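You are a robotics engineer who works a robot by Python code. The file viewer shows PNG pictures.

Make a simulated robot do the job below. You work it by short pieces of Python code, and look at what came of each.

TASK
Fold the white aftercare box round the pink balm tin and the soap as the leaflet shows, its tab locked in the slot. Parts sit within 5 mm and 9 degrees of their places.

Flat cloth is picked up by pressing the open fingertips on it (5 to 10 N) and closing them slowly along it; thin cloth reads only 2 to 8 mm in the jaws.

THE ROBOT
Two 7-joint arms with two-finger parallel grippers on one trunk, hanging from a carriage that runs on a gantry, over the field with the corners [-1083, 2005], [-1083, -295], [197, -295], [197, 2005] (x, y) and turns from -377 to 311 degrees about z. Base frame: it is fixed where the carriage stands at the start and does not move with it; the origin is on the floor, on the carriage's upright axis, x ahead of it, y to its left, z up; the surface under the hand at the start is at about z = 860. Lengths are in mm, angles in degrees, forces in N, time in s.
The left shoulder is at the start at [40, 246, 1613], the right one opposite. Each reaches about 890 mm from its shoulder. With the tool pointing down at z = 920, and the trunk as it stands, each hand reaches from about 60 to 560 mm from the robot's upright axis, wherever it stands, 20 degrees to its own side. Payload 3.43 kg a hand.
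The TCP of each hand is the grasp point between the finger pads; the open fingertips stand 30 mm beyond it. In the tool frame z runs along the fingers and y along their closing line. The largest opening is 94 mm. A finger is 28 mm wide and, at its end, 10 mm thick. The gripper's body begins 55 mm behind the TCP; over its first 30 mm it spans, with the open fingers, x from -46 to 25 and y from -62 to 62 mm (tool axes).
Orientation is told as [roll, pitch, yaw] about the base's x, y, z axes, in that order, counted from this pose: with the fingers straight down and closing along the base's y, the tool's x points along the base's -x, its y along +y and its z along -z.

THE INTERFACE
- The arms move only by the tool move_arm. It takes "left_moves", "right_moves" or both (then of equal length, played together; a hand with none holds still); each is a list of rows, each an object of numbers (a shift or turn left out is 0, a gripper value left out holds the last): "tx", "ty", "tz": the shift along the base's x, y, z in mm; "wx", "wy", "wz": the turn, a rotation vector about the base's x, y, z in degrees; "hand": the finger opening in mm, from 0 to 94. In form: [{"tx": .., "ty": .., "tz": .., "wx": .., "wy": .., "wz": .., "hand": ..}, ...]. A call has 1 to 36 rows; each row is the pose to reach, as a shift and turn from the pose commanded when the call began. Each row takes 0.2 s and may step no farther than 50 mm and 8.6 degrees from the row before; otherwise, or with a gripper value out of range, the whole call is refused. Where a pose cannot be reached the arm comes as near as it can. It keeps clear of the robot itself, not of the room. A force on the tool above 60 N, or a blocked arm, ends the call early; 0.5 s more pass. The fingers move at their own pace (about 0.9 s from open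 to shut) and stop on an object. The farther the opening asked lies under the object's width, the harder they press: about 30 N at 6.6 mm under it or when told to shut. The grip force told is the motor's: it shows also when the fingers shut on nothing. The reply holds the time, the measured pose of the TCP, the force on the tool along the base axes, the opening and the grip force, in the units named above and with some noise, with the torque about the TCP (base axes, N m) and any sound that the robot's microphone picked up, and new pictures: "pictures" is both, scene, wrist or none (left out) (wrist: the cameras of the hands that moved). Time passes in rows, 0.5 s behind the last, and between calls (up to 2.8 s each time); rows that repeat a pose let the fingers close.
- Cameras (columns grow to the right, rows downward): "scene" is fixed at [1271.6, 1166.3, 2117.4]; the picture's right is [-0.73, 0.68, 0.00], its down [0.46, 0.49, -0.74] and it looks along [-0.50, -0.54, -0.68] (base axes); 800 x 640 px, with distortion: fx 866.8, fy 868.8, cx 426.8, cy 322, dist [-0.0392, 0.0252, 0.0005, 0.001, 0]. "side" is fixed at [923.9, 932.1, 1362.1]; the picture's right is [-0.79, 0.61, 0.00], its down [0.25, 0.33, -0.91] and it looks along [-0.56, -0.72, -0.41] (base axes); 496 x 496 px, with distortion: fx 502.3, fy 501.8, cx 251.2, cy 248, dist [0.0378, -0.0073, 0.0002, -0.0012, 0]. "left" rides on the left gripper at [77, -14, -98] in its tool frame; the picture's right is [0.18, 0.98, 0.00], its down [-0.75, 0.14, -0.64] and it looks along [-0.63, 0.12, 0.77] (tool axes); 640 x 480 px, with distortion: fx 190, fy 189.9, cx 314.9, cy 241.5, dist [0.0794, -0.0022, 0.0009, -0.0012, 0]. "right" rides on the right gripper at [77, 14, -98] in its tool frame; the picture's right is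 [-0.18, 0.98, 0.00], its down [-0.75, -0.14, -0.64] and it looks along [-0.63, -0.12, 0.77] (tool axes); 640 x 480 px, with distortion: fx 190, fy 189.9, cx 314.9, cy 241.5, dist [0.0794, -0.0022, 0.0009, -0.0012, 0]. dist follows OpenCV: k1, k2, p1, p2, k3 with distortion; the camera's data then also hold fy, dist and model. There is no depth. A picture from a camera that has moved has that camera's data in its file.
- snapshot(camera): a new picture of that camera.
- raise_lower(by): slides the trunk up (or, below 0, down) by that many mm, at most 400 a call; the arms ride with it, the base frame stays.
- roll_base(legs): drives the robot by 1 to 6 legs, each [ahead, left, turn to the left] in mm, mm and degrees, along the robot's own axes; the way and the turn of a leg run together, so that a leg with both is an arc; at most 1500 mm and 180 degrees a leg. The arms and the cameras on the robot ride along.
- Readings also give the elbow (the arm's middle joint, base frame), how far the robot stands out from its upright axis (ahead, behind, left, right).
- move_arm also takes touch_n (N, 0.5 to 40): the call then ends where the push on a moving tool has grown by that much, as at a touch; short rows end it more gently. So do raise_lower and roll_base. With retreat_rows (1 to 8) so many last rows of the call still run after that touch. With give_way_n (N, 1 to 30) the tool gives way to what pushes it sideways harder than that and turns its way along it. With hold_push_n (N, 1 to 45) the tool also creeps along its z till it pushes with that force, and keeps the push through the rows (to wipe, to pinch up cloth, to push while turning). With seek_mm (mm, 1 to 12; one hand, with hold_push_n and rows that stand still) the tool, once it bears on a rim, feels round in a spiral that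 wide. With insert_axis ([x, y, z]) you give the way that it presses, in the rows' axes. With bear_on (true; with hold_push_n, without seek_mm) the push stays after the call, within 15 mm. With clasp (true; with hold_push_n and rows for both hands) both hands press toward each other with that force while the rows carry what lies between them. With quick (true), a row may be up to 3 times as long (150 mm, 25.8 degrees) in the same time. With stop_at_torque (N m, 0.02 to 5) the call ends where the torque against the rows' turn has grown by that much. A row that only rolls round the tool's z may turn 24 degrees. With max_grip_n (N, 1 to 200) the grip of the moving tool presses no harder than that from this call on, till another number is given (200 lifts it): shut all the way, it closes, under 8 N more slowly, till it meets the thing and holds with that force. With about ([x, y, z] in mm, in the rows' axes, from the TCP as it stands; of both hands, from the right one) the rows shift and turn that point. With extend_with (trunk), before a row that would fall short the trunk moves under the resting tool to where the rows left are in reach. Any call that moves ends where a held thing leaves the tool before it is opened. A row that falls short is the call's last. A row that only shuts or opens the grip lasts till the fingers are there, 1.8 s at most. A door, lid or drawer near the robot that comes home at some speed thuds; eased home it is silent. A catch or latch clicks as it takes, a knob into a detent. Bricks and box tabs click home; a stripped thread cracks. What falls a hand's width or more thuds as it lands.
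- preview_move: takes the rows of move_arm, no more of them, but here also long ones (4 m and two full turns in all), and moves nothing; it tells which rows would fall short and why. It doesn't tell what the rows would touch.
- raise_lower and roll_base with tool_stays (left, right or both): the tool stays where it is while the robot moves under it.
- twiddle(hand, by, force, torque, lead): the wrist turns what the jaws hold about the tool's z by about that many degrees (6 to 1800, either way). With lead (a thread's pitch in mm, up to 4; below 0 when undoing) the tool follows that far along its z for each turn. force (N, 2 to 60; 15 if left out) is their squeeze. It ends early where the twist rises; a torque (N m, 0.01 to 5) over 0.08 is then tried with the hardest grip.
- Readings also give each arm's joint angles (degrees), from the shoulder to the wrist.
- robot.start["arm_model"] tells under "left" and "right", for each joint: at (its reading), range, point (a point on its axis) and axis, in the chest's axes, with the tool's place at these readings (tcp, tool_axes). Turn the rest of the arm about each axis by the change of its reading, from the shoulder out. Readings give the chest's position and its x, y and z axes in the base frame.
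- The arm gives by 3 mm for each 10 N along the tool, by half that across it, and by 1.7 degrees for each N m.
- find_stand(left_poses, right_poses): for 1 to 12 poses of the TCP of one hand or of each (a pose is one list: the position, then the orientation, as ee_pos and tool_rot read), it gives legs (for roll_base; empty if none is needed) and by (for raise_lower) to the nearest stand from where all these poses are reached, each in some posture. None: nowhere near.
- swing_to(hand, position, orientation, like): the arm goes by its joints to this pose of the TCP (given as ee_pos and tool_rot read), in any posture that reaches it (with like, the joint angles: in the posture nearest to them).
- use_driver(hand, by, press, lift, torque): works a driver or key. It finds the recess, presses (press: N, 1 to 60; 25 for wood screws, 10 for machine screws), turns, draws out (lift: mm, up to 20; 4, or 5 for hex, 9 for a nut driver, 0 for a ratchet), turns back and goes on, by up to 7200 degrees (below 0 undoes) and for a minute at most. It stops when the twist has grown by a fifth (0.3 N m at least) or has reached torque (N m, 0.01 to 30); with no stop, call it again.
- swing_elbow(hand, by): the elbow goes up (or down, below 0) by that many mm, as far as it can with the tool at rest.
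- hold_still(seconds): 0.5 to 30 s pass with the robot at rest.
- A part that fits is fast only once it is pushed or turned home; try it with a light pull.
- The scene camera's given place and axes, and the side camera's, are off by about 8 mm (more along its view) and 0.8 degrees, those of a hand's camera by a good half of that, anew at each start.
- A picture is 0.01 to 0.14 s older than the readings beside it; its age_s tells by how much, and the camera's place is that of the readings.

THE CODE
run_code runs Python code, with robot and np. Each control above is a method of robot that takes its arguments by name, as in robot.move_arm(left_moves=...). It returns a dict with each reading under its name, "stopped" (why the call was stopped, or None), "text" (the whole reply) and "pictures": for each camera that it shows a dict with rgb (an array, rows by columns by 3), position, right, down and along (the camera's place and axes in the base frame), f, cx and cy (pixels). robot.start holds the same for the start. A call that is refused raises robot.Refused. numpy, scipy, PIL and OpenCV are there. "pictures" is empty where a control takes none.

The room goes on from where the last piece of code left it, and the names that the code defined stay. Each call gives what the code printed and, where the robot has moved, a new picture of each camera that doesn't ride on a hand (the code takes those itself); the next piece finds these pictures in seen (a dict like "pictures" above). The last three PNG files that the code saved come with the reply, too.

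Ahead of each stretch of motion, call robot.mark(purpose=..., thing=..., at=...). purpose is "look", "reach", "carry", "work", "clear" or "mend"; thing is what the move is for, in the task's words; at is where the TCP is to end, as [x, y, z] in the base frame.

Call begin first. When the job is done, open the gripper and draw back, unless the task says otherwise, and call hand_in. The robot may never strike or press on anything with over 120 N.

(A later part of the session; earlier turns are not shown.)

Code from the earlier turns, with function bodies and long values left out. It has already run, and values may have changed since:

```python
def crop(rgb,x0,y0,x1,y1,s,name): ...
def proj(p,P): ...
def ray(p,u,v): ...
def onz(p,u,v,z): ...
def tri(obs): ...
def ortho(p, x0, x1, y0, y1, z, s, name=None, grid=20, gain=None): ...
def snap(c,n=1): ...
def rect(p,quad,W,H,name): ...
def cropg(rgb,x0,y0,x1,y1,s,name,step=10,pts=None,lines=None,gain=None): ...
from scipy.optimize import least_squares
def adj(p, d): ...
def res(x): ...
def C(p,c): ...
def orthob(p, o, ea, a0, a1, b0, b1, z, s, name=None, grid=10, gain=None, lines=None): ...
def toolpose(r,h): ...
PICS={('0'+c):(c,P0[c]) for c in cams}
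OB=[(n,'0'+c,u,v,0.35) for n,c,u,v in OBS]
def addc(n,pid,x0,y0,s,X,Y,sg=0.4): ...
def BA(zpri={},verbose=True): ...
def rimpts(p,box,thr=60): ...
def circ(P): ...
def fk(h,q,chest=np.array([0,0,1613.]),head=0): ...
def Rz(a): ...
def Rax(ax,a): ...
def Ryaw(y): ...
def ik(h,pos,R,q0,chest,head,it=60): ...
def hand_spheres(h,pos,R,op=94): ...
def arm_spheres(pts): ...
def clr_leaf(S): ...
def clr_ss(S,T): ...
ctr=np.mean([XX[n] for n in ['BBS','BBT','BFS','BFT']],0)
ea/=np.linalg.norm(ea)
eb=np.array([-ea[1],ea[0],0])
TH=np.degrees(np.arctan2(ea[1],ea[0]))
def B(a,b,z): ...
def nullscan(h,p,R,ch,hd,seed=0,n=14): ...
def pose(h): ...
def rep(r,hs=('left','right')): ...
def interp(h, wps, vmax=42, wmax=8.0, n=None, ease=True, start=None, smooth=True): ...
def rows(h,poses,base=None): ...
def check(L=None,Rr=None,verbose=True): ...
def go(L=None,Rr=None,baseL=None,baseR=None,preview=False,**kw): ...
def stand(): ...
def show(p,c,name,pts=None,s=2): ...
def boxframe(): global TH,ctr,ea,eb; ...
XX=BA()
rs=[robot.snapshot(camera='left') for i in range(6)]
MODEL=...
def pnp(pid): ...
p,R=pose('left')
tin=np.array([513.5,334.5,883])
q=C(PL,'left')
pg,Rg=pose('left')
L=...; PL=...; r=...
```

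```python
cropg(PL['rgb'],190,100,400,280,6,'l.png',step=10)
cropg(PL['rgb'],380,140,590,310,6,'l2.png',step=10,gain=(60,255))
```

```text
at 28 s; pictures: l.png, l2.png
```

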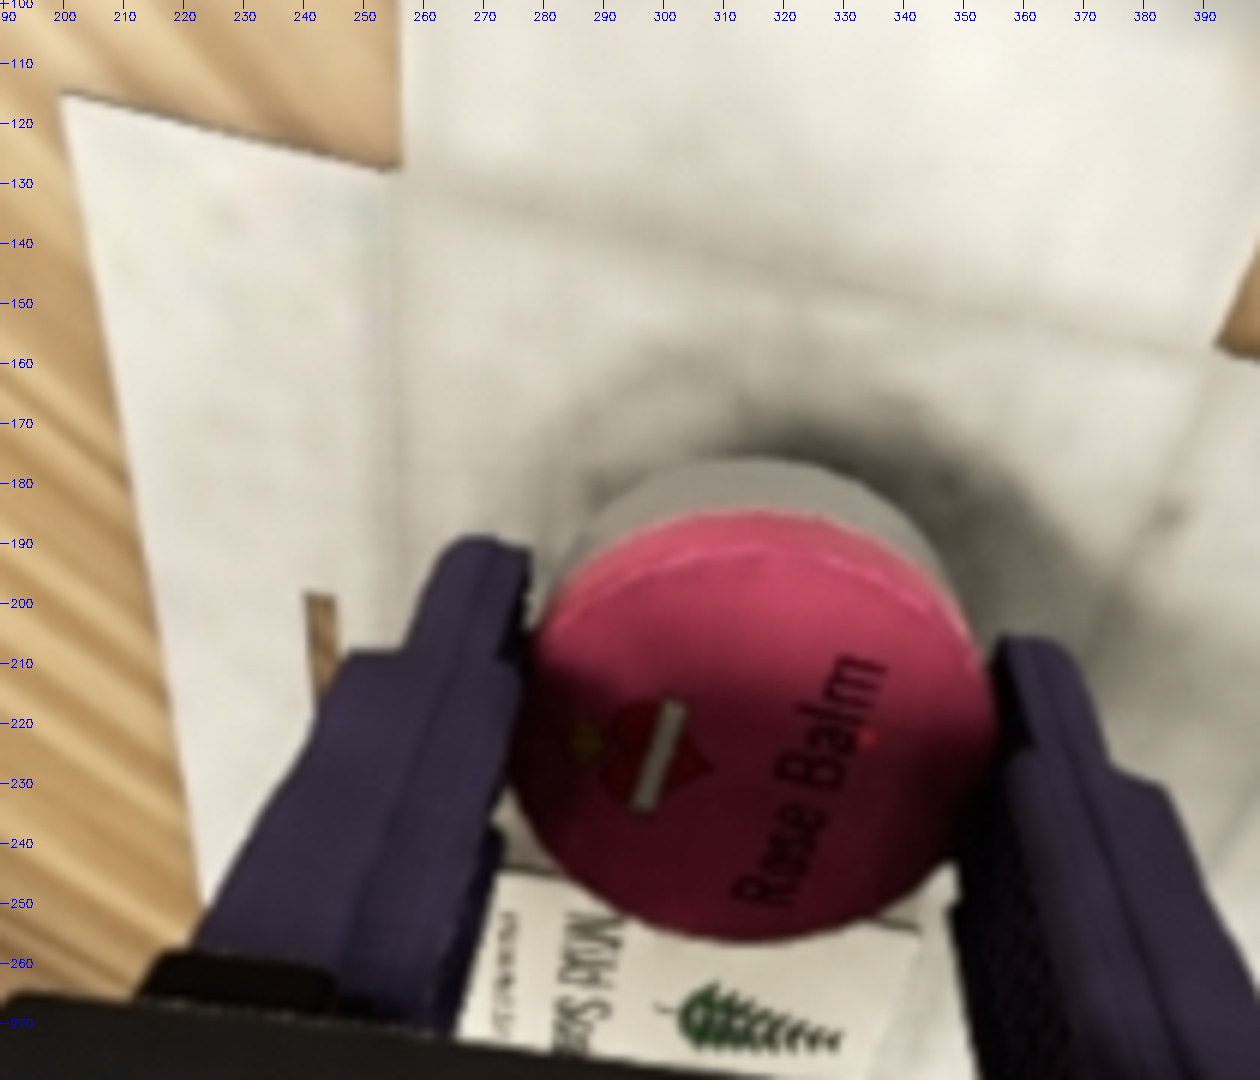

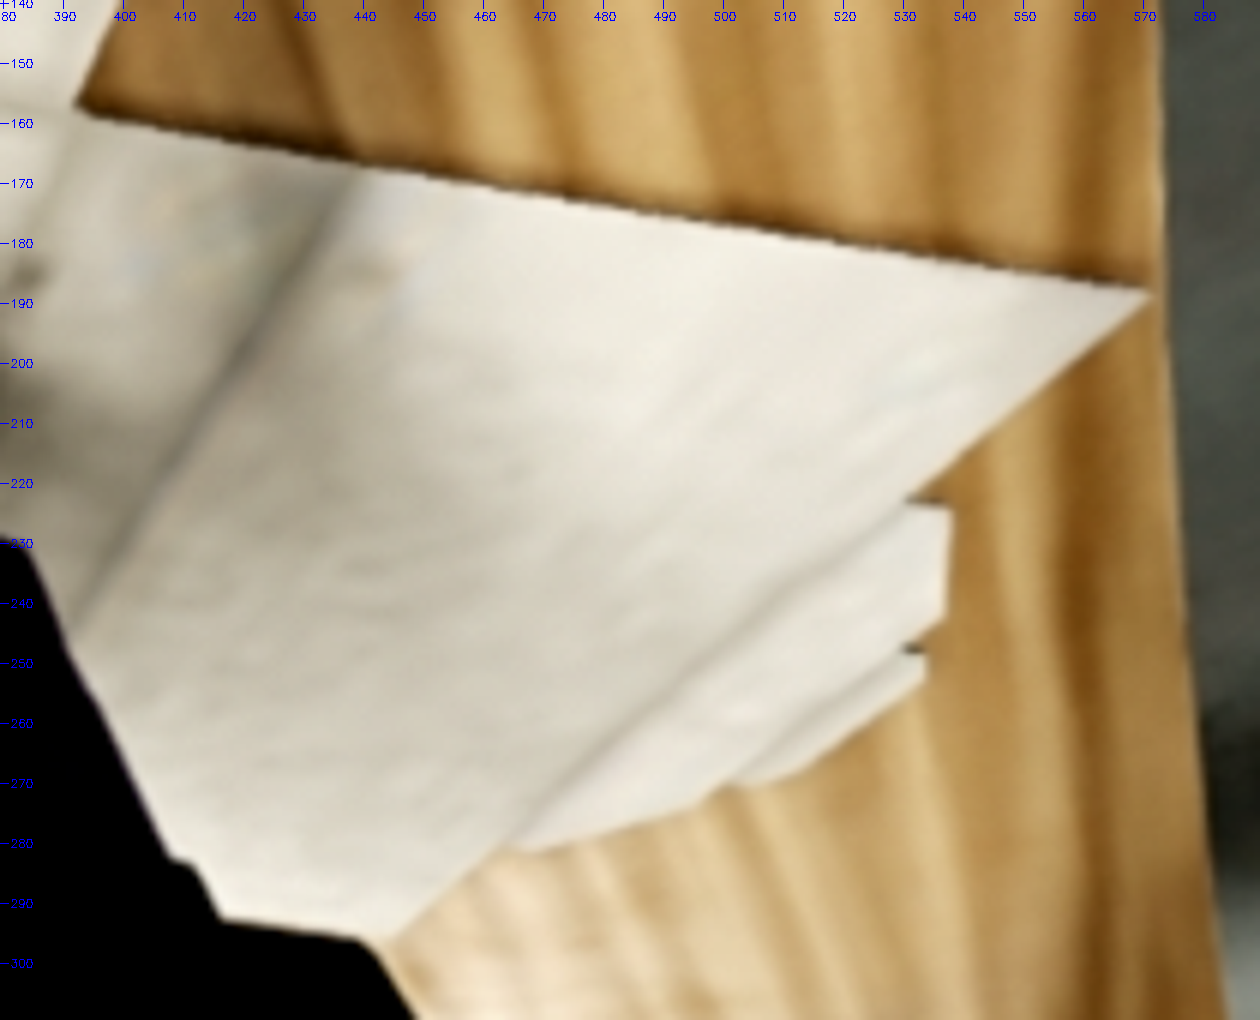

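```python
for n,(X,Y) in dict(FT=(60,93),BFT=(402,171),SlT=(319,594)).items(): addc(n,'5left',190,100,6,X,Y,0.7)
for n,(X,Y) in dict(BBT=(72,108),LidT=(1157,292),LidS=(384,945)).items(): addc(n,'5left',380,140,6,X,Y,0.7)
q=pnp('5left')
rim=[(560,625),(620,577),(700,552),(760,546),(850,563),(920,605),(985,690),(512,745),(535,830),(600,895),(680,932),(750,943),(850,925),(930,875)]
p,R=pose('left'); dzc=(q['position']-C(PL,'left')['position'])[2]
for zt in (p[2]-11+dzc,p[2]-12.5+dzc):
    P=np.array([onz(q,190+X/6-.5,100+Y/6-.5,zt) for X,Y in rim]); c,rr=circ(P); d=np.r_[c,0]-ctr; print(np.round([d@ea,d@eb,rr],1))
orthob(q,ctr,ea,-90,120,-250,100,ctr[2],3.5,'ob_l.png',gain=(100,255))
```

```text
5left [-0.46  0.31  0.5  -0.2  -0.17  0.04] 0.88 [-0.71 -0.13 -0.18]
[37.3  0.4 28.7]
[36.2  0.2 29.1]
at 28 s; pictures: ob_l.png
```

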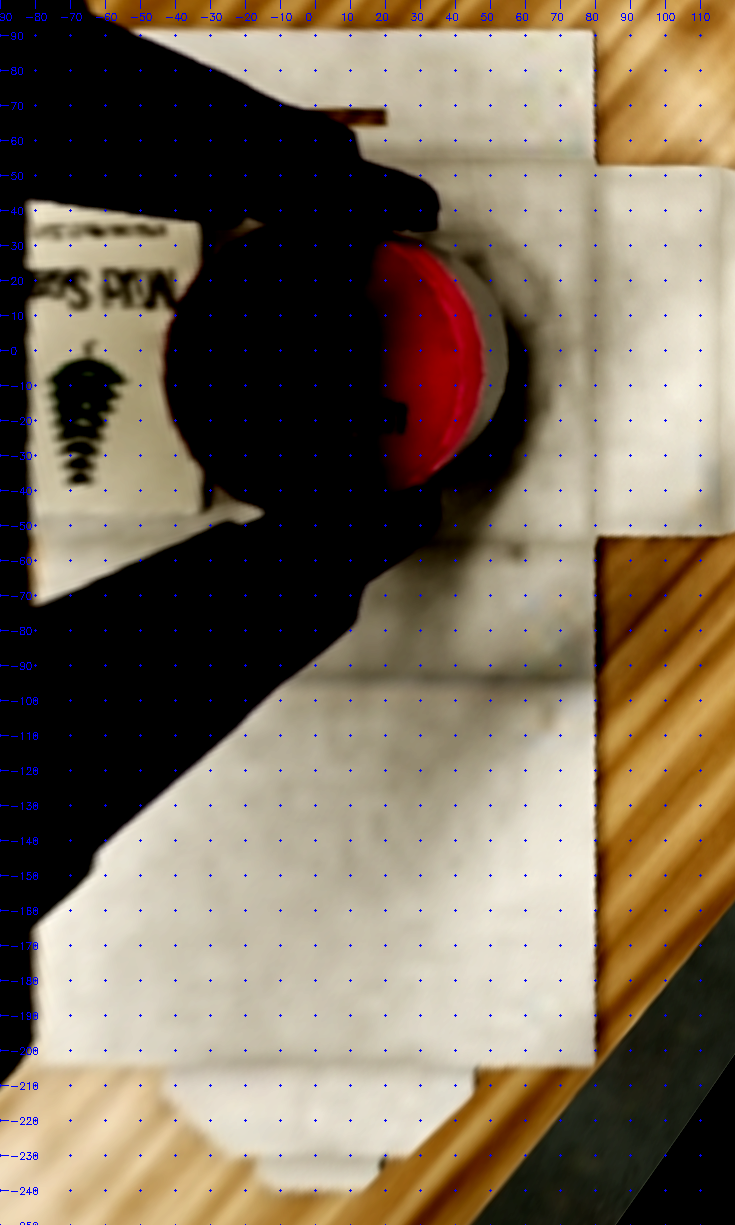

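```python
p,R=pose('left')
L=[(p+[0,0,-dz],R) for dz in (5,10,15,20,23.5,25.5,27,28.5,30,31.5,33)]
r=go(L,touch_n=2.0)
PL=snap('left',4); PICS['6left']=('left',PL)
cropg(PL['rgb'],160,100,420,280,5,'l.png',step=10)
```

```text
t 29.8 stopped: stopped in row 8 (left hand): the force on the tool changed by as much as was asked; the commanded pose now lies on the row's line, as far along as the tool got {}
 left: pos[441.8 137.1 898.1] rot[-0.1, 0.0, -141.1] tip_abz[37.6 -1.5 10.1] F_abz[-0.6 -0.7  0. ] T[0.0, -0.01, -0.05] open 58.4 grip 15.6
    q[2.6, 6.6, -44.0, 76.9, -22.6, -73.2, -105.9] elbow[122.3, 230.2, 1215.3]
["left joints allow a turn about the tool's z of: [180.0, -130.0]", "stopped in row 8 (left hand): the force on the tool changed by as much as was asked; the commanded pose now lies on the row's line, as far along as the tool got"]
at 30 s; pictures: scene, side, l.png
```

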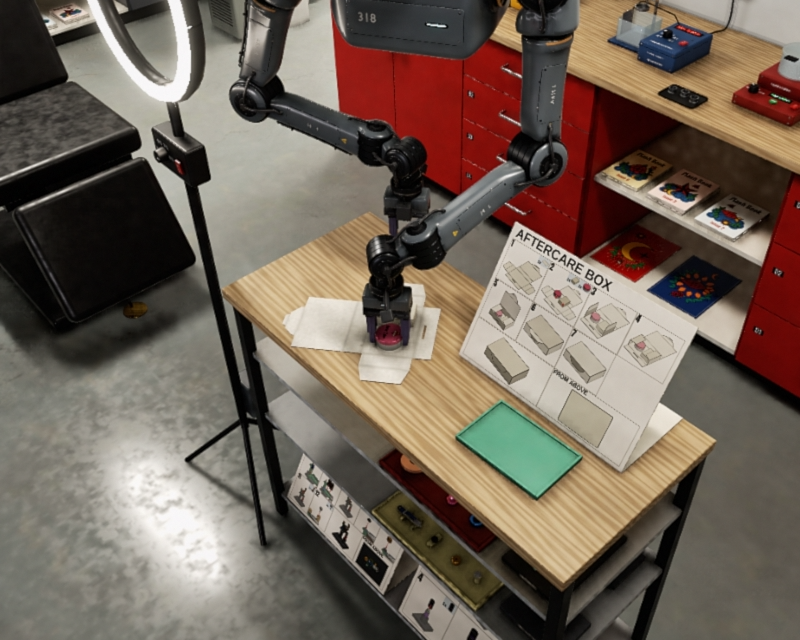

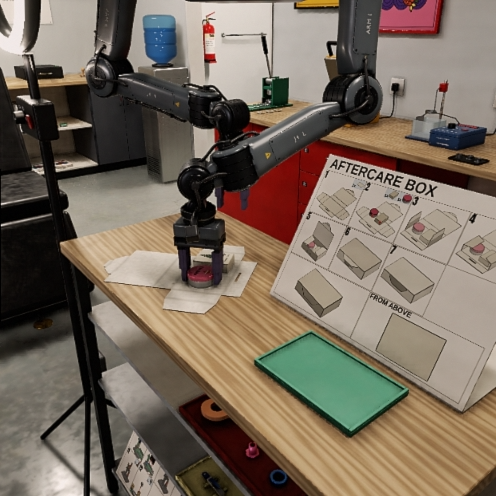

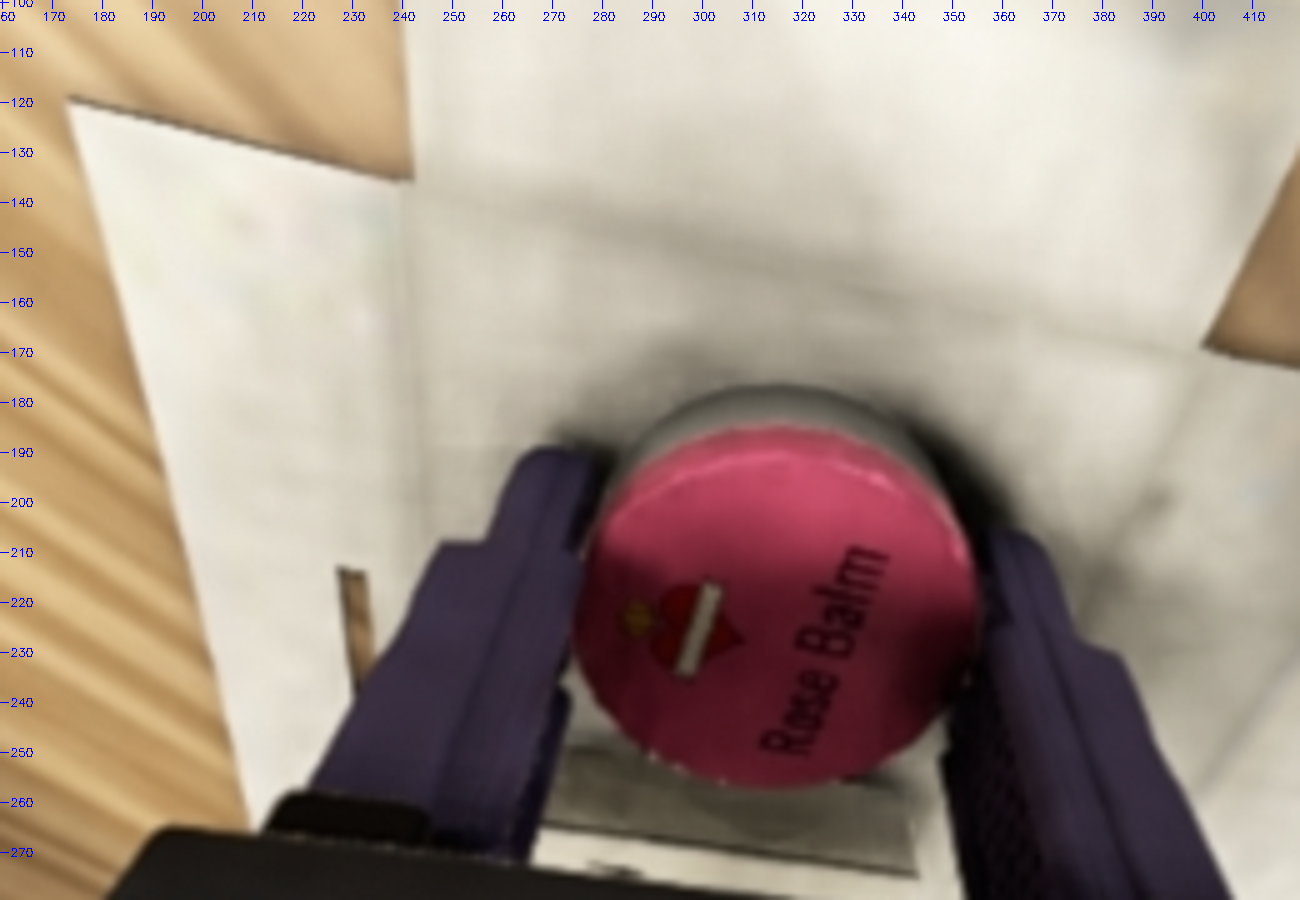

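```python
for n,(X,Y) in dict(FT=(67,97),BFT=(414,182),SlT=(351,568),BBT=(1203,346)).items(): addc(n,'6left',160,100,5,X,Y,0.7)
cropg(PL['rgb'],540,170,640,260,8,'l2.png',step=10)
def pnp(pid,prior=True):
    c,p=PICS[pid]; q=C(p,c); o=[x for x in OB if x[1]==pid and x[0] in MODEL]
    P=np.array([ctr+MODEL[x[0]][0]*ea+MODEL[x[0]][1]*eb for x in o]); uv=np.array([x[2:4] for x in o])
    s=least_squares(lambda d:np.r_[(proj(adj(q,d),P)-uv).ravel()/0.5,d/np.array([2,2,2,.25,.25,.25])],np.zeros(6)); print(pid,s.x.round(2),np.abs(s.fun[:-6]*.5).max().round(2),'shift',(adj(q,s.x)['position']-q['position']).round(2)); return adj(q,s.x)
q=pnp('6left')
rim2=[(160+X/5-.5,100+Y/5-.5) for X,Y in rim]
rim2=[(190+X/6-.5,100+Y/6-.5) for X,Y in rim]
for zt in (ctr[2]+23,ctr[2]+24,ctr[2]+25,ctr[2]+26):
    P=np.array([onz(q,u,v,zt) for u,v in rim2]); c,rr=circ(P); d=np.r_[c,0]-ctr; print(np.round([zt-ctr[2],d@ea,d@eb,rr],1))
for zt in (ctr[2],ctr[2]+2): d=onz(q,160+780/5-.5,100+384/5-.5,zt)-ctr; print('bottom edge',d@ea,d@eb)
```

```text
6left [-0.76  0.05  0.19  0.03 -0.16  0.22] 0.44 shift [-0.69  0.36 -0.1 ]
[23.  35.8 -1.7 29. ]
[24.  36.5 -1.6 28.8]
[25.  37.2 -1.5 28.5]
[26.  37.9 -1.4 28.3]
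bottom edge 64.50346530647819 3.4686673069152016
bottom edge 65.26661235187032 3.5976779292148335
at 30 s; pictures: l2.png
```

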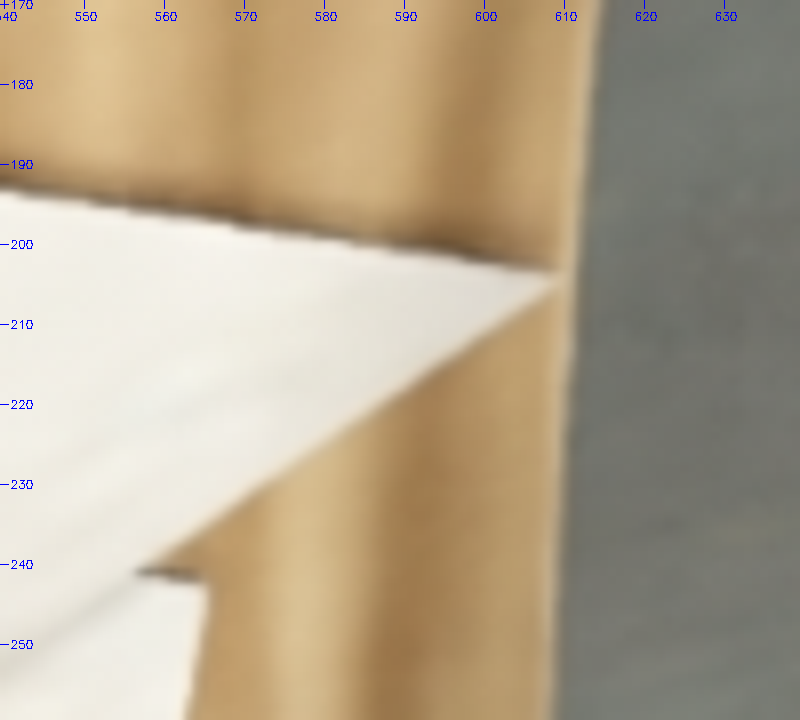

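```python
p,R=pose('left'); p1=p+1.3*eb+0.4*ea+[0,0,-0.8]
robot.mark(purpose='carry',thing='pink balm tin',at=[float(x) for x in p1])
r=go([(p1,R),(p1,R),(p1,R,74),(p1,R,74),(p1,R,74)])
def tipPose(a,b,z,R,pt=(0,0,30)):
    return B(a,b,z)-R@np.array(pt,float)
RS=Rax(eb,1.5)@Ryaw(TH)   # body leans a little toward the box
print('tool z',RS[:,2]@ea)
p,R=pose('left')
Rr=interp('right',[(tipPose(-160,0,8,RS,(-14,0,30)),RS,40)],vmax=25)
L=interp('left',[(p+[0,0,-4.5],R)],n=len(Rr))
check(L,Rr)
robot.mark(purpose='reach',thing='soap-side wall of the box',at=[float(x) for x in Rr[-1][0]])
r=go(L,Rr)
robot.mark(purpose='work',thing='base of the box',at=[float(x) for x in B(37,0,32)])
r=robot.move_arm(left_moves=[{}]*5,hold_push_n=20,bear_on=True); rep(r); print(r['text'].split('\n')[-3:])
PR=snap('right',4); PICS['7right']=('right',PR)
cropg(PR['rgb'],200,140,440,300,5,'r.png',step=10,pts=proj(C(PR,'right'),np.array([ctr+MODEL[k][0]*ea+MODEL[k][1]*eb for k in MODEL])))
```

```text
t 31.3 stopped: None {}
 left: pos[440.1 138.9 893.4] rot[0.0, 0.0, -141.1] tip_abz[37.4  0.9  5.4] F_abz[-0.1  0.3 -1.2] T[-0.04, 0.0, -0.01] open 74.5 grip 0.0
    q[2.5, 6.8, -43.8, 76.9, -22.8, -72.8, -106.0] elbow[118.3, 227.4, 1216.4]
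["left joints allow a turn about the tool's z of: [180.0, -130.0]"]
tool z -0.026176948307873156
rows 5 clear leafL/leafR/arms [ 31. 205.  73.] ikerr 0.0 margin 30 q {'left': [3.0, 7.0, -44.0, 76.0, -22.0, -72.0, -106.0], 'right': [-9.0, 18.0, -71.0, 93.0, 5.0, -73.0, 59.0]}
t 32.7 stopped: None {}
 left: pos[441.4 139.4 891.7] rot[0.0, 0.1, -141.1] tip_abz[38.8  0.4  3.7] F_abz[0.5 0.1 0.1] T[-0.03, -0.02, 0.02] open 74.5 grip 0.1
    q[2.8, 6.8, -44.0, 76.3, -22.7, -72.2, -106.0] elbow[121.4, 231.6, 1214.7]
 right: pos[276.9   6.3 896. ] rot[-0.1, 1.6, 38.9] tip_abz[-173.7   -0.     8. ] F_abz[-0.3  0.1 -0.1] T[-0.02, 0.0, -0.02] open 40.1 grip 0.1
    q[-9.2, 17.9, -70.2, 92.4, 4.4, -73.3, 58.7] elbow[348.9, -318.3, 1223.2]
["left joints allow a turn about the tool's z of: [180.0, -120.0]", "right joints allow a turn about the tool's z of: [140.0, -360.0]"]
t 33.9 stopped: None {}
 left: pos[441.6 139.4 891.4] rot[0.0, -0.2, -141.2] tip_abz[38.8  0.3  3.4] F_abz[-4.1  3.3 18.6] T[-0.03, 0.06, 0.01] open 74.5 grip 0.1
    q[2.9, 6.7, -44.0, 76.1, -22.9, -72.2, -105.8] elbow[123.8, 229.8, 1213.8]
 right: pos[276.3   7.7 893.9] rot[-0.1, 1.5, 38.9] tip_abz[-173.3    1.4    5.9] F_abz[0.4 0.3 0.3] T[0.02, -0.02, 0.02] open 40.1 grip 0.1
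    q[-9.1, 18.0, -70.3, 92.4, 4.4, -73.3, 58.8] elbow[348.9, -318.3, 1223.2]
['stands out: [410.0, 94.0, 344.0, 396.0]', 'chest position: [188.5, -37.9, 1552.4]', 'chest axes: [[0.8611, 0.5084, 0.0], [-0.5084, 0.8611, 0.0006], [0.0003, -0.0005, 1.0]]']
at 34 s; pictures: scene, side, r.png
```

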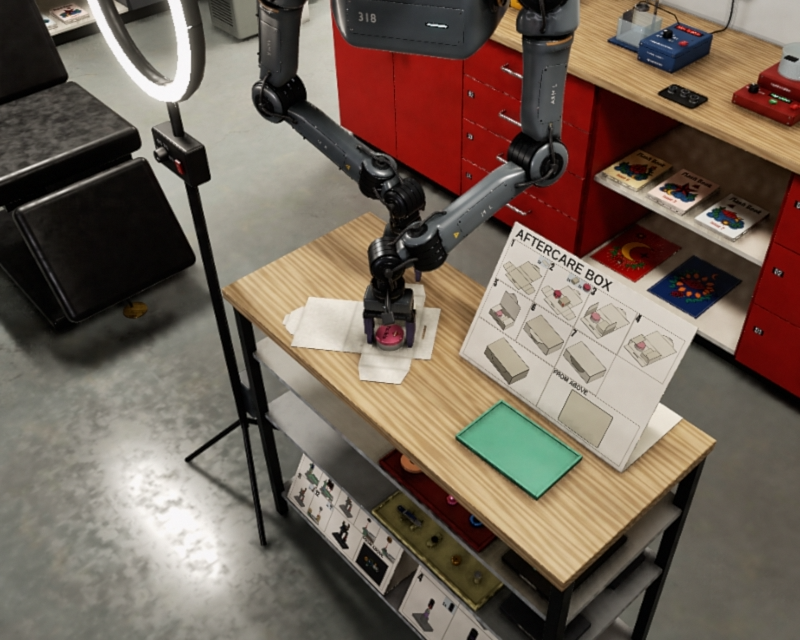

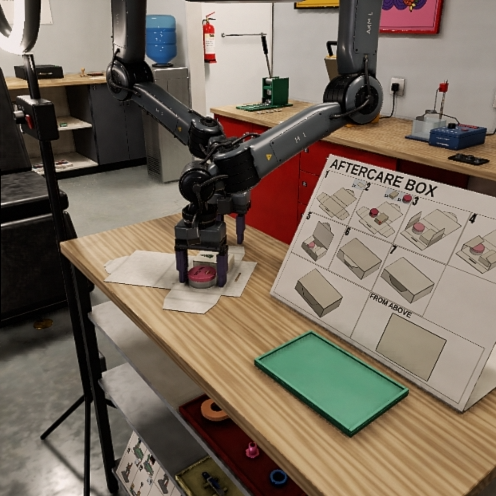

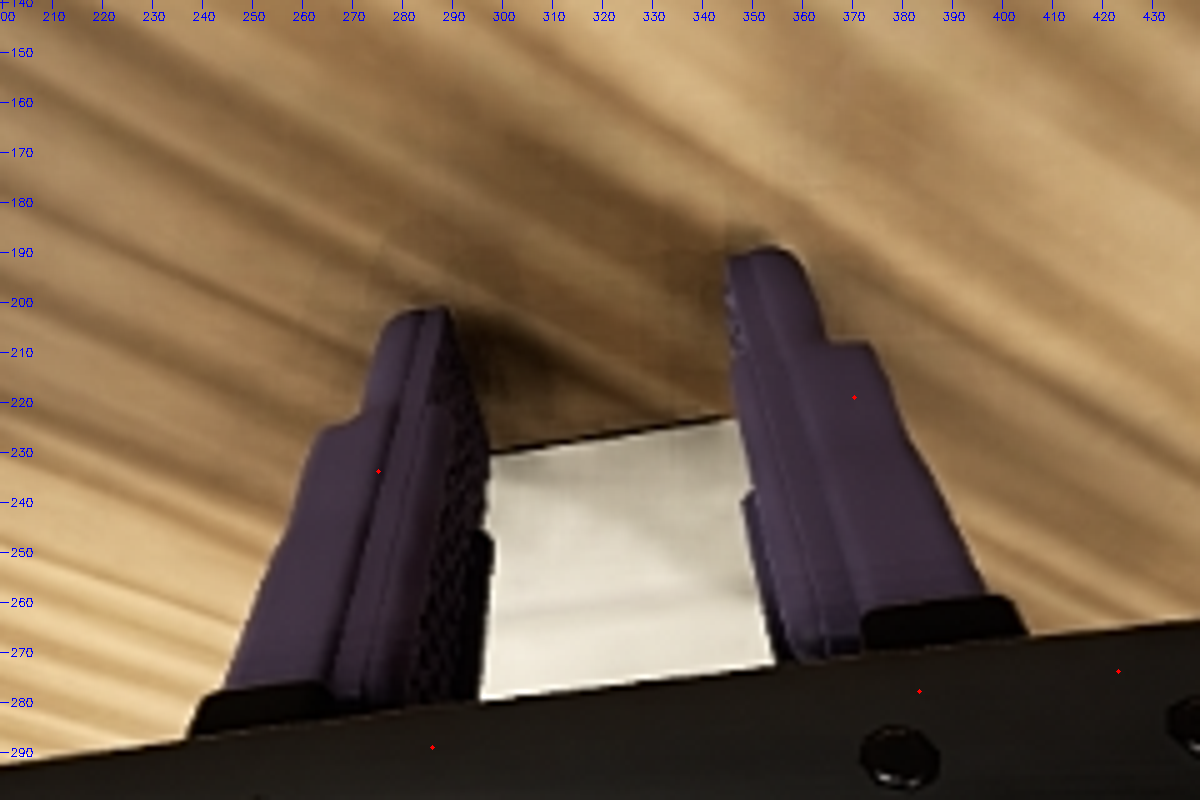

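```python
def relrows(L):
    out=[]
    for x in L:
        d=x[0]*ea+x[1]*eb+np.array([0,0,x[2]]); row=dict(tx=float(d[0]),ty=float(d[1]),tz=float(d[2]))
        if len(x)>3 and x[3] is not None:
            w=np.array(x[3],float); row.update(wx=float(w[0]),wy=float(w[1]),wz=float(w[2]))
        if len(x)>4 and x[4] is not None: row['hand']=float(x[4])
        out.append(row)
    return out
def rel(h,L,**kw):
    r=robot.move_arm(**{h+'_moves':relrows(L)},**kw); rep(r)
    ex=[l for l in r['text'].split('\n') if not any(l.startswith(k) for k in('clock','left','right','trunk','robot x','stands','chest','stopped'))]
    if ex: print(ex)
    return r
robot.mark(purpose='reach',thing='soap-side wall of the box',at=[float(x) for x in B(-169,0,32)])
r=rel('right',[(0,0,-z) for z in (1.5,3,4,5,6,7,8,9)],touch_n=2.5)
PR=snap('right',4); cropg(PR['rgb'],260,170,380,260,10,'r.png',step=5)
```

```text
t 35.8 stopped: stopped in row 7 (right hand): the force on the tool changed by as much as was asked; the commanded pose now lies on the row's line, as far along as the tool got {}
 left: pos[441.8 139.3 891.4] rot[0.0, -0.1, -141.2] tip_abz[38.9  0.1  3.4] F_abz[-3.9  3.6 19.9] T[-0.03, 0.16, 0.02] open 74.5 grip 0.1
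    q[2.9, 6.7, -44.0, 76.0, -22.9, -72.2, -105.8] elbow[122.0, 228.7, 1214.1]
 right: pos[276.9   6.8 890.1] rot[0.0, 1.5, 38.9] tip_abz[-173.4    0.4    2.1] F_abz[-0.3 -0.3  0.3] T[0.01, 0.02, -0.01] open 40.1 grip 0.0
    q[-9.2, 17.7, -70.1, 91.4, 4.3, -72.4, 58.7] elbow[351.6, -315.8, 1222.3]
at 36 s; pictures: scene, side, r.png
```

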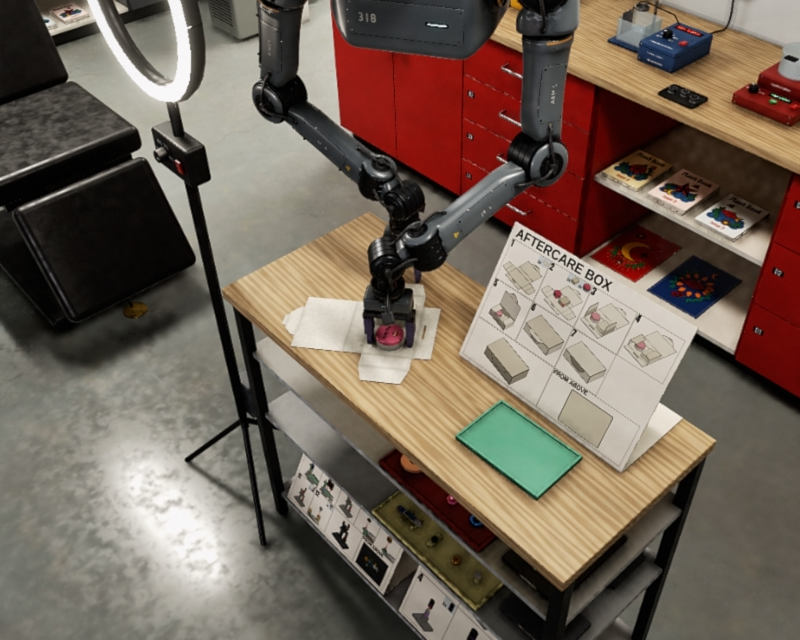

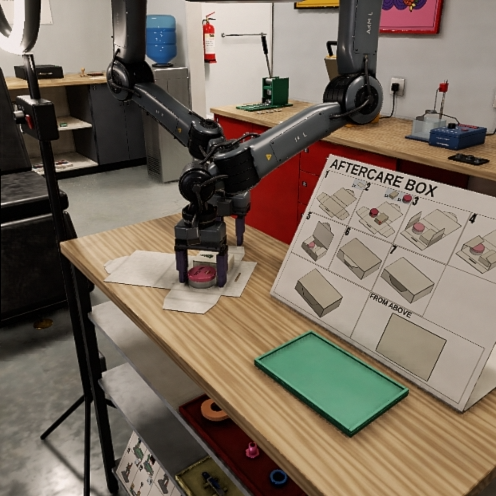

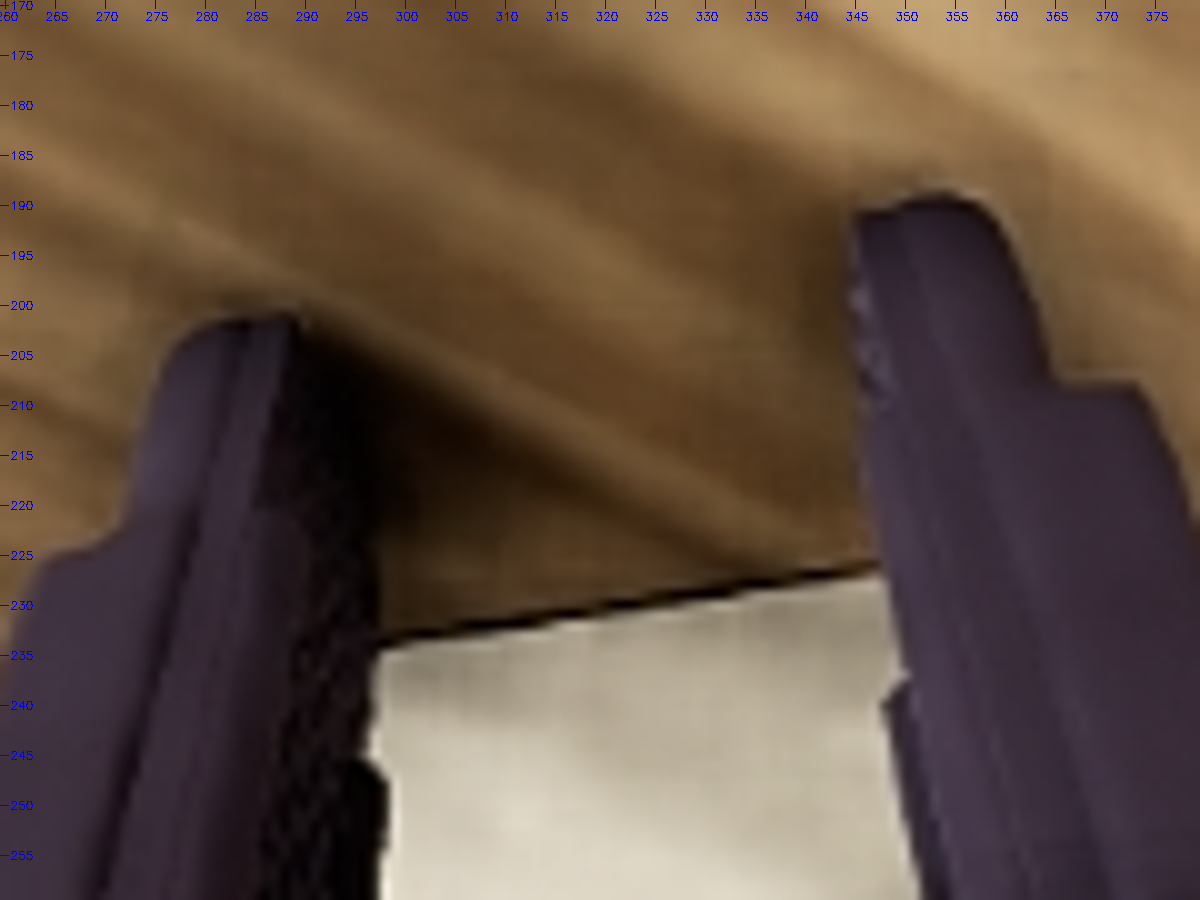

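```python
r=rel('right',[(a,0,-0.6) for a in (0.5,1.5,2.5,3.2,3.9,4.6,5.3,6,6.7,7.4)],touch_n=6)
PR=snap('right',4); cropg(PR['rgb'],260,170,380,260,10,'r.png',step=5)
```

```text
t 37.4 stopped: stopped in row 6 (right hand): the force on the tool changed by as much as was asked; the commanded pose now lies on the row's line, as far along as the tool got {}
 left: pos[441.9 139.3 891.4] rot[0.0, -0.1, -141.2] tip_abz[39.   0.1  3.4] F_abz[-3.8  3.8 21.4] T[-0.06, 0.13, 0.02] open 74.5 grip 0.1
    q[2.9, 6.7, -44.0, 76.0, -22.9, -72.2, -105.8] elbow[122.0, 228.7, 1214.1]
 right: pos[277.7   6.9 889.5] rot[0.0, 1.5, 38.9] tip_abz[-172.7   -0.     1.5] F_abz[-0.9 -0.7  2.5] T[0.02, 0.05, 0.07] open 40.0 grip 0.2
    q[-9.2, 17.6, -70.0, 91.3, 4.3, -72.4, 58.6] elbow[350.8, -314.0, 1224.4]
at 37 s; pictures: scene, side, r.png
```

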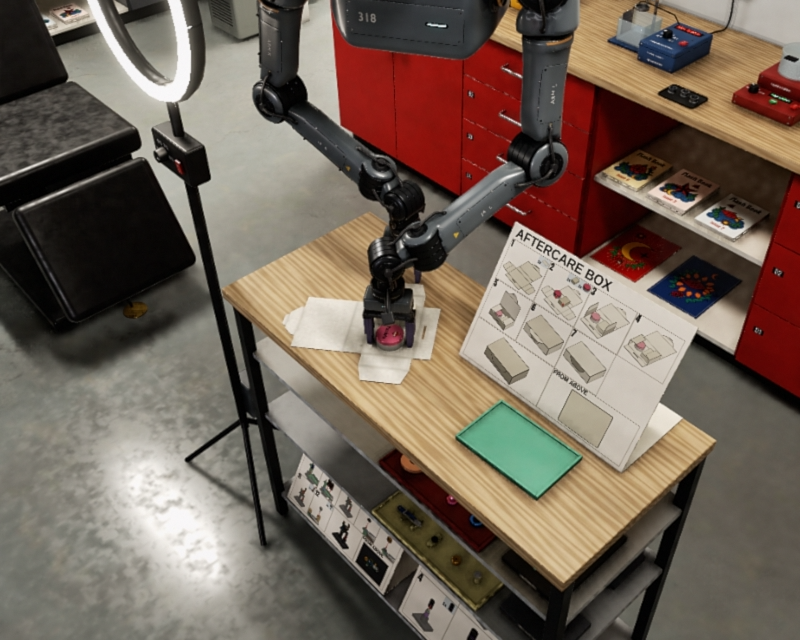

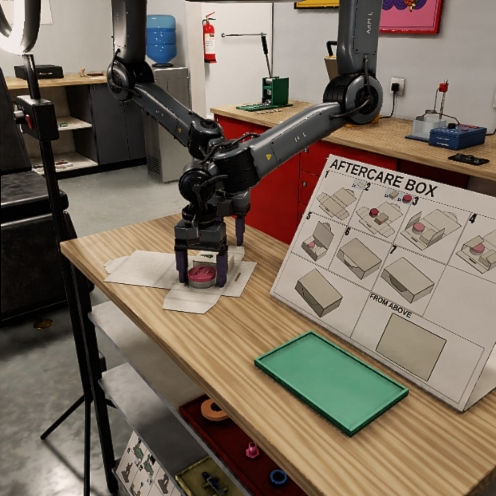

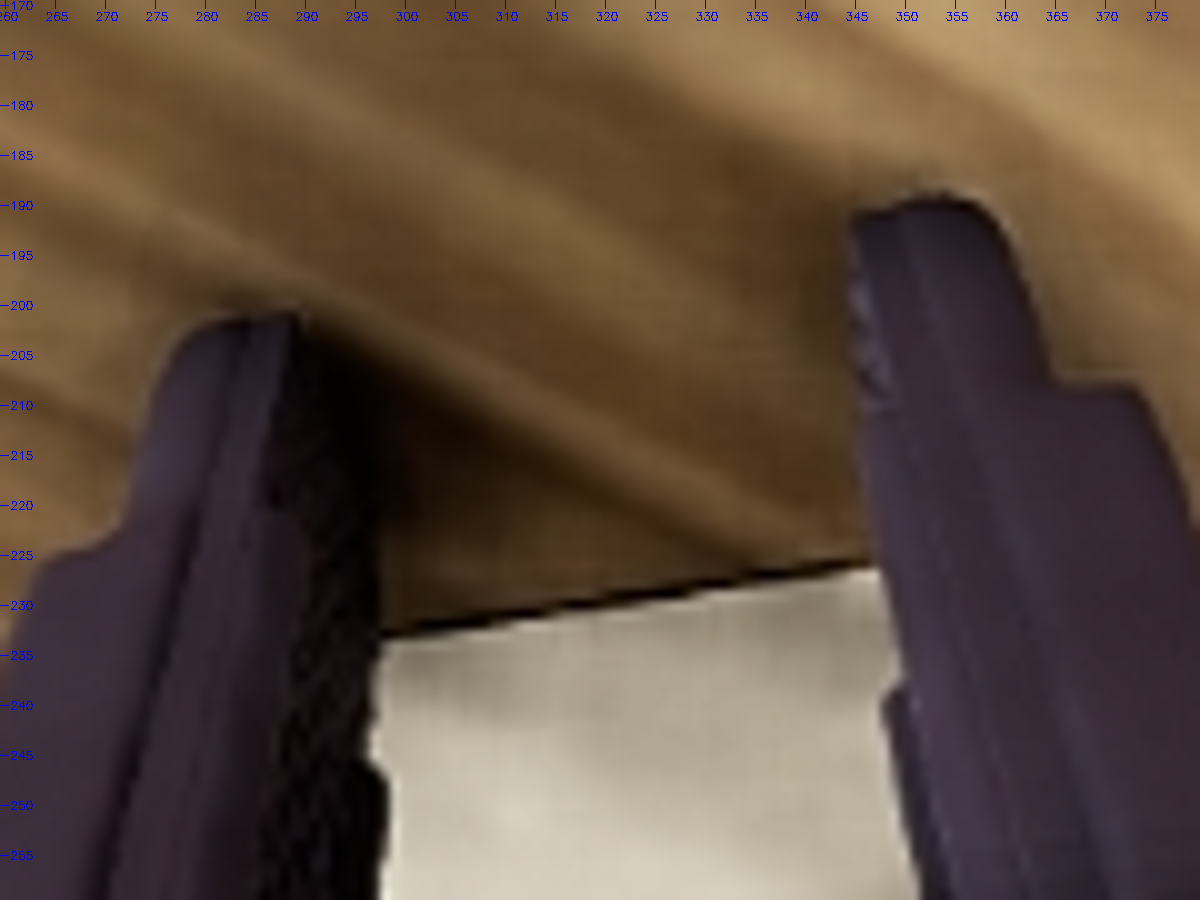

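```python
r=rel('right',[(a,0,0.7) for a in (0.2,1.2,2.0,2.7,3.4,4.1,4.8,5.5,6.2,6.9)],touch_n=5)
PR=snap('right',4); cropg(PR['rgb'],260,170,380,260,10,'r.png',step=5)
```

```text
t 39.9 stopped: stopped in row 10 (right hand): the force on the tool changed by as much as was asked; the commanded pose now lies on the row's line, as far along as the tool got {}
 left: pos[441.7 139.5 891.4] rot[0.0, -0.1, -141.2] tip_abz[39.   0.3  3.4] F_abz[-2.8  4.  19.5] T[-0.03, 0.1, 0.01] open 74.5 grip 0.1
    q[3.0, 6.7, -44.1, 76.0, -22.9, -72.1, -105.8] elbow[122.0, 228.7, 1214.1]
 right: pos[280.4  10.7 891. ] rot[0.0, 1.6, 38.9] tip_abz[-168.2    1.3    3. ] F_abz[-1.5 -0.7 -0.5] T[-0.01, 0.03, 0.01] open 40.5 grip 0.0
    q[-9.2, 17.3, -69.2, 91.2, 3.8, -72.6, 58.2] elbow[347.0, -315.2, 1221.4]
at 40 s; pictures: scene, side, r.png
```

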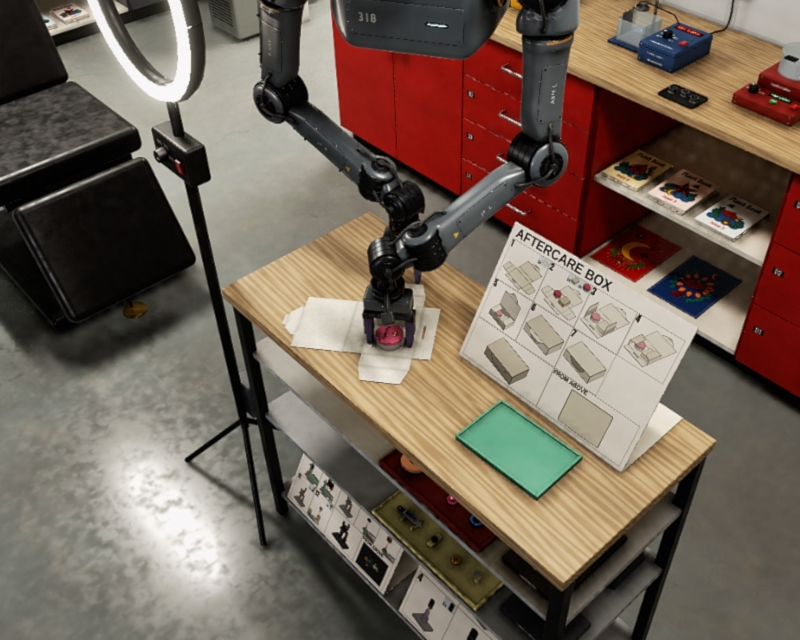

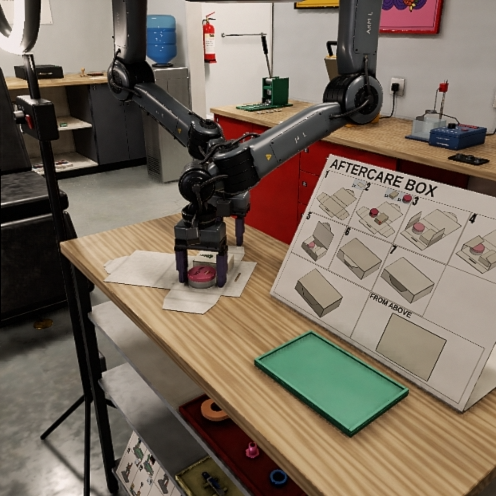

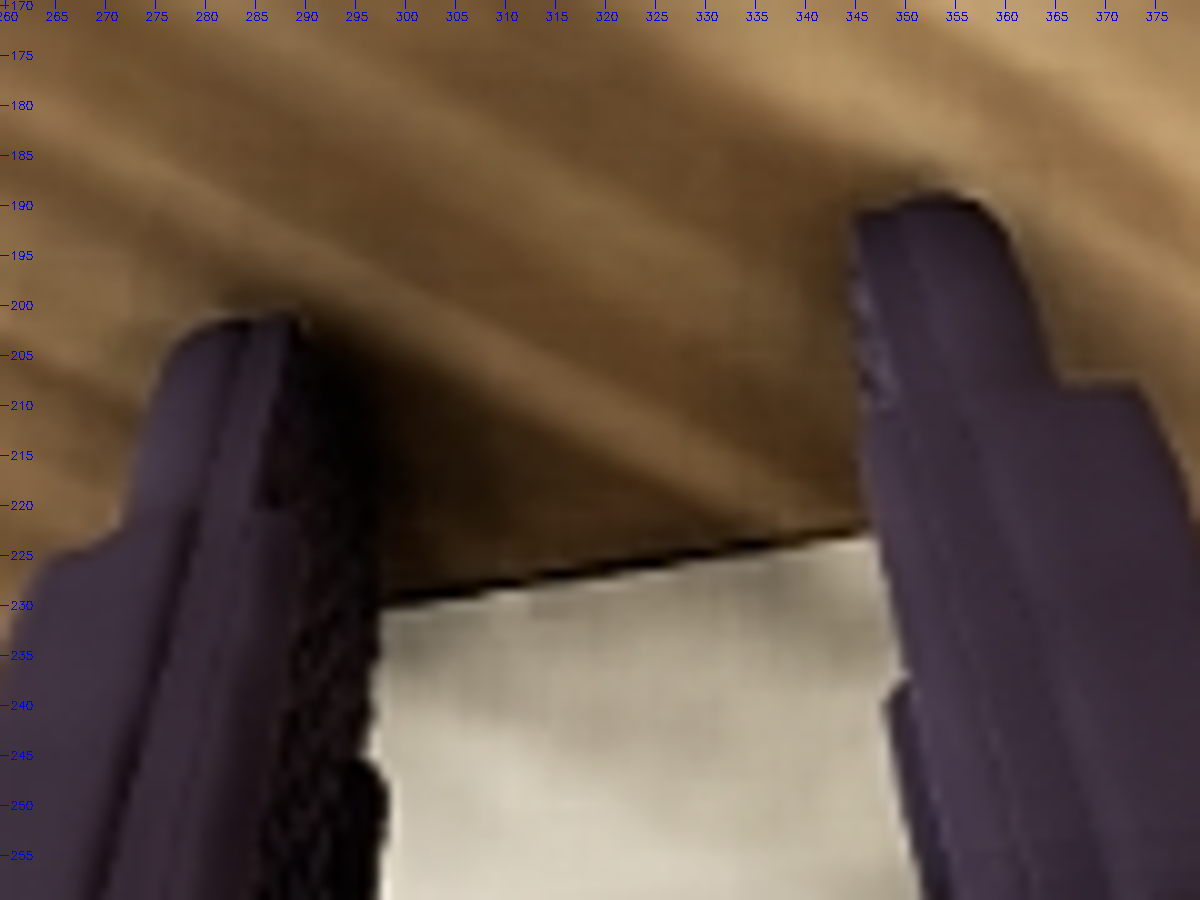

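```python
robot.mark(purpose='work',thing='soap-side wall of the box',at=[float(x) for x in B(-90,0,62)])
r=rel('right',[(0,0,-1.0),(0,0,-1.2),(0.8,0,-1.2),(1.6,0,-1.0),(1.6,0,-1.0),(1.6,0,-1.0)])
PR=snap('right',4); cropg(PR['rgb'],260,170,380,260,10,'r.png',step=5)
```

```text
t 41.1 stopped: None {}
 left: pos[441.8 139.5 891.4] rot[-0.1, 0.0, -141.4] tip_abz[39.1  0.3  3.4] F_abz[-2.   4.3 19.3] T[-0.04, 0.07, 0.0] open 74.5 grip 0.1
    q[3.0, 6.7, -44.1, 76.0, -22.9, -72.1, -105.9] elbow[122.0, 228.7, 1214.1]
 right: pos[280.4  10.8 890.8] rot[0.0, 1.7, 38.9] tip_abz[-168.2    1.3    2.8] F_abz[-3.2 -0.1  2.9] T[0.01, 0.04, -0.01] open 40.1 grip 0.0
    q[-9.3, 17.3, -69.1, 91.1, 3.7, -72.6, 58.2] elbow[347.0, -315.2, 1221.4]
at 41 s; pictures: scene, side, r.png
```

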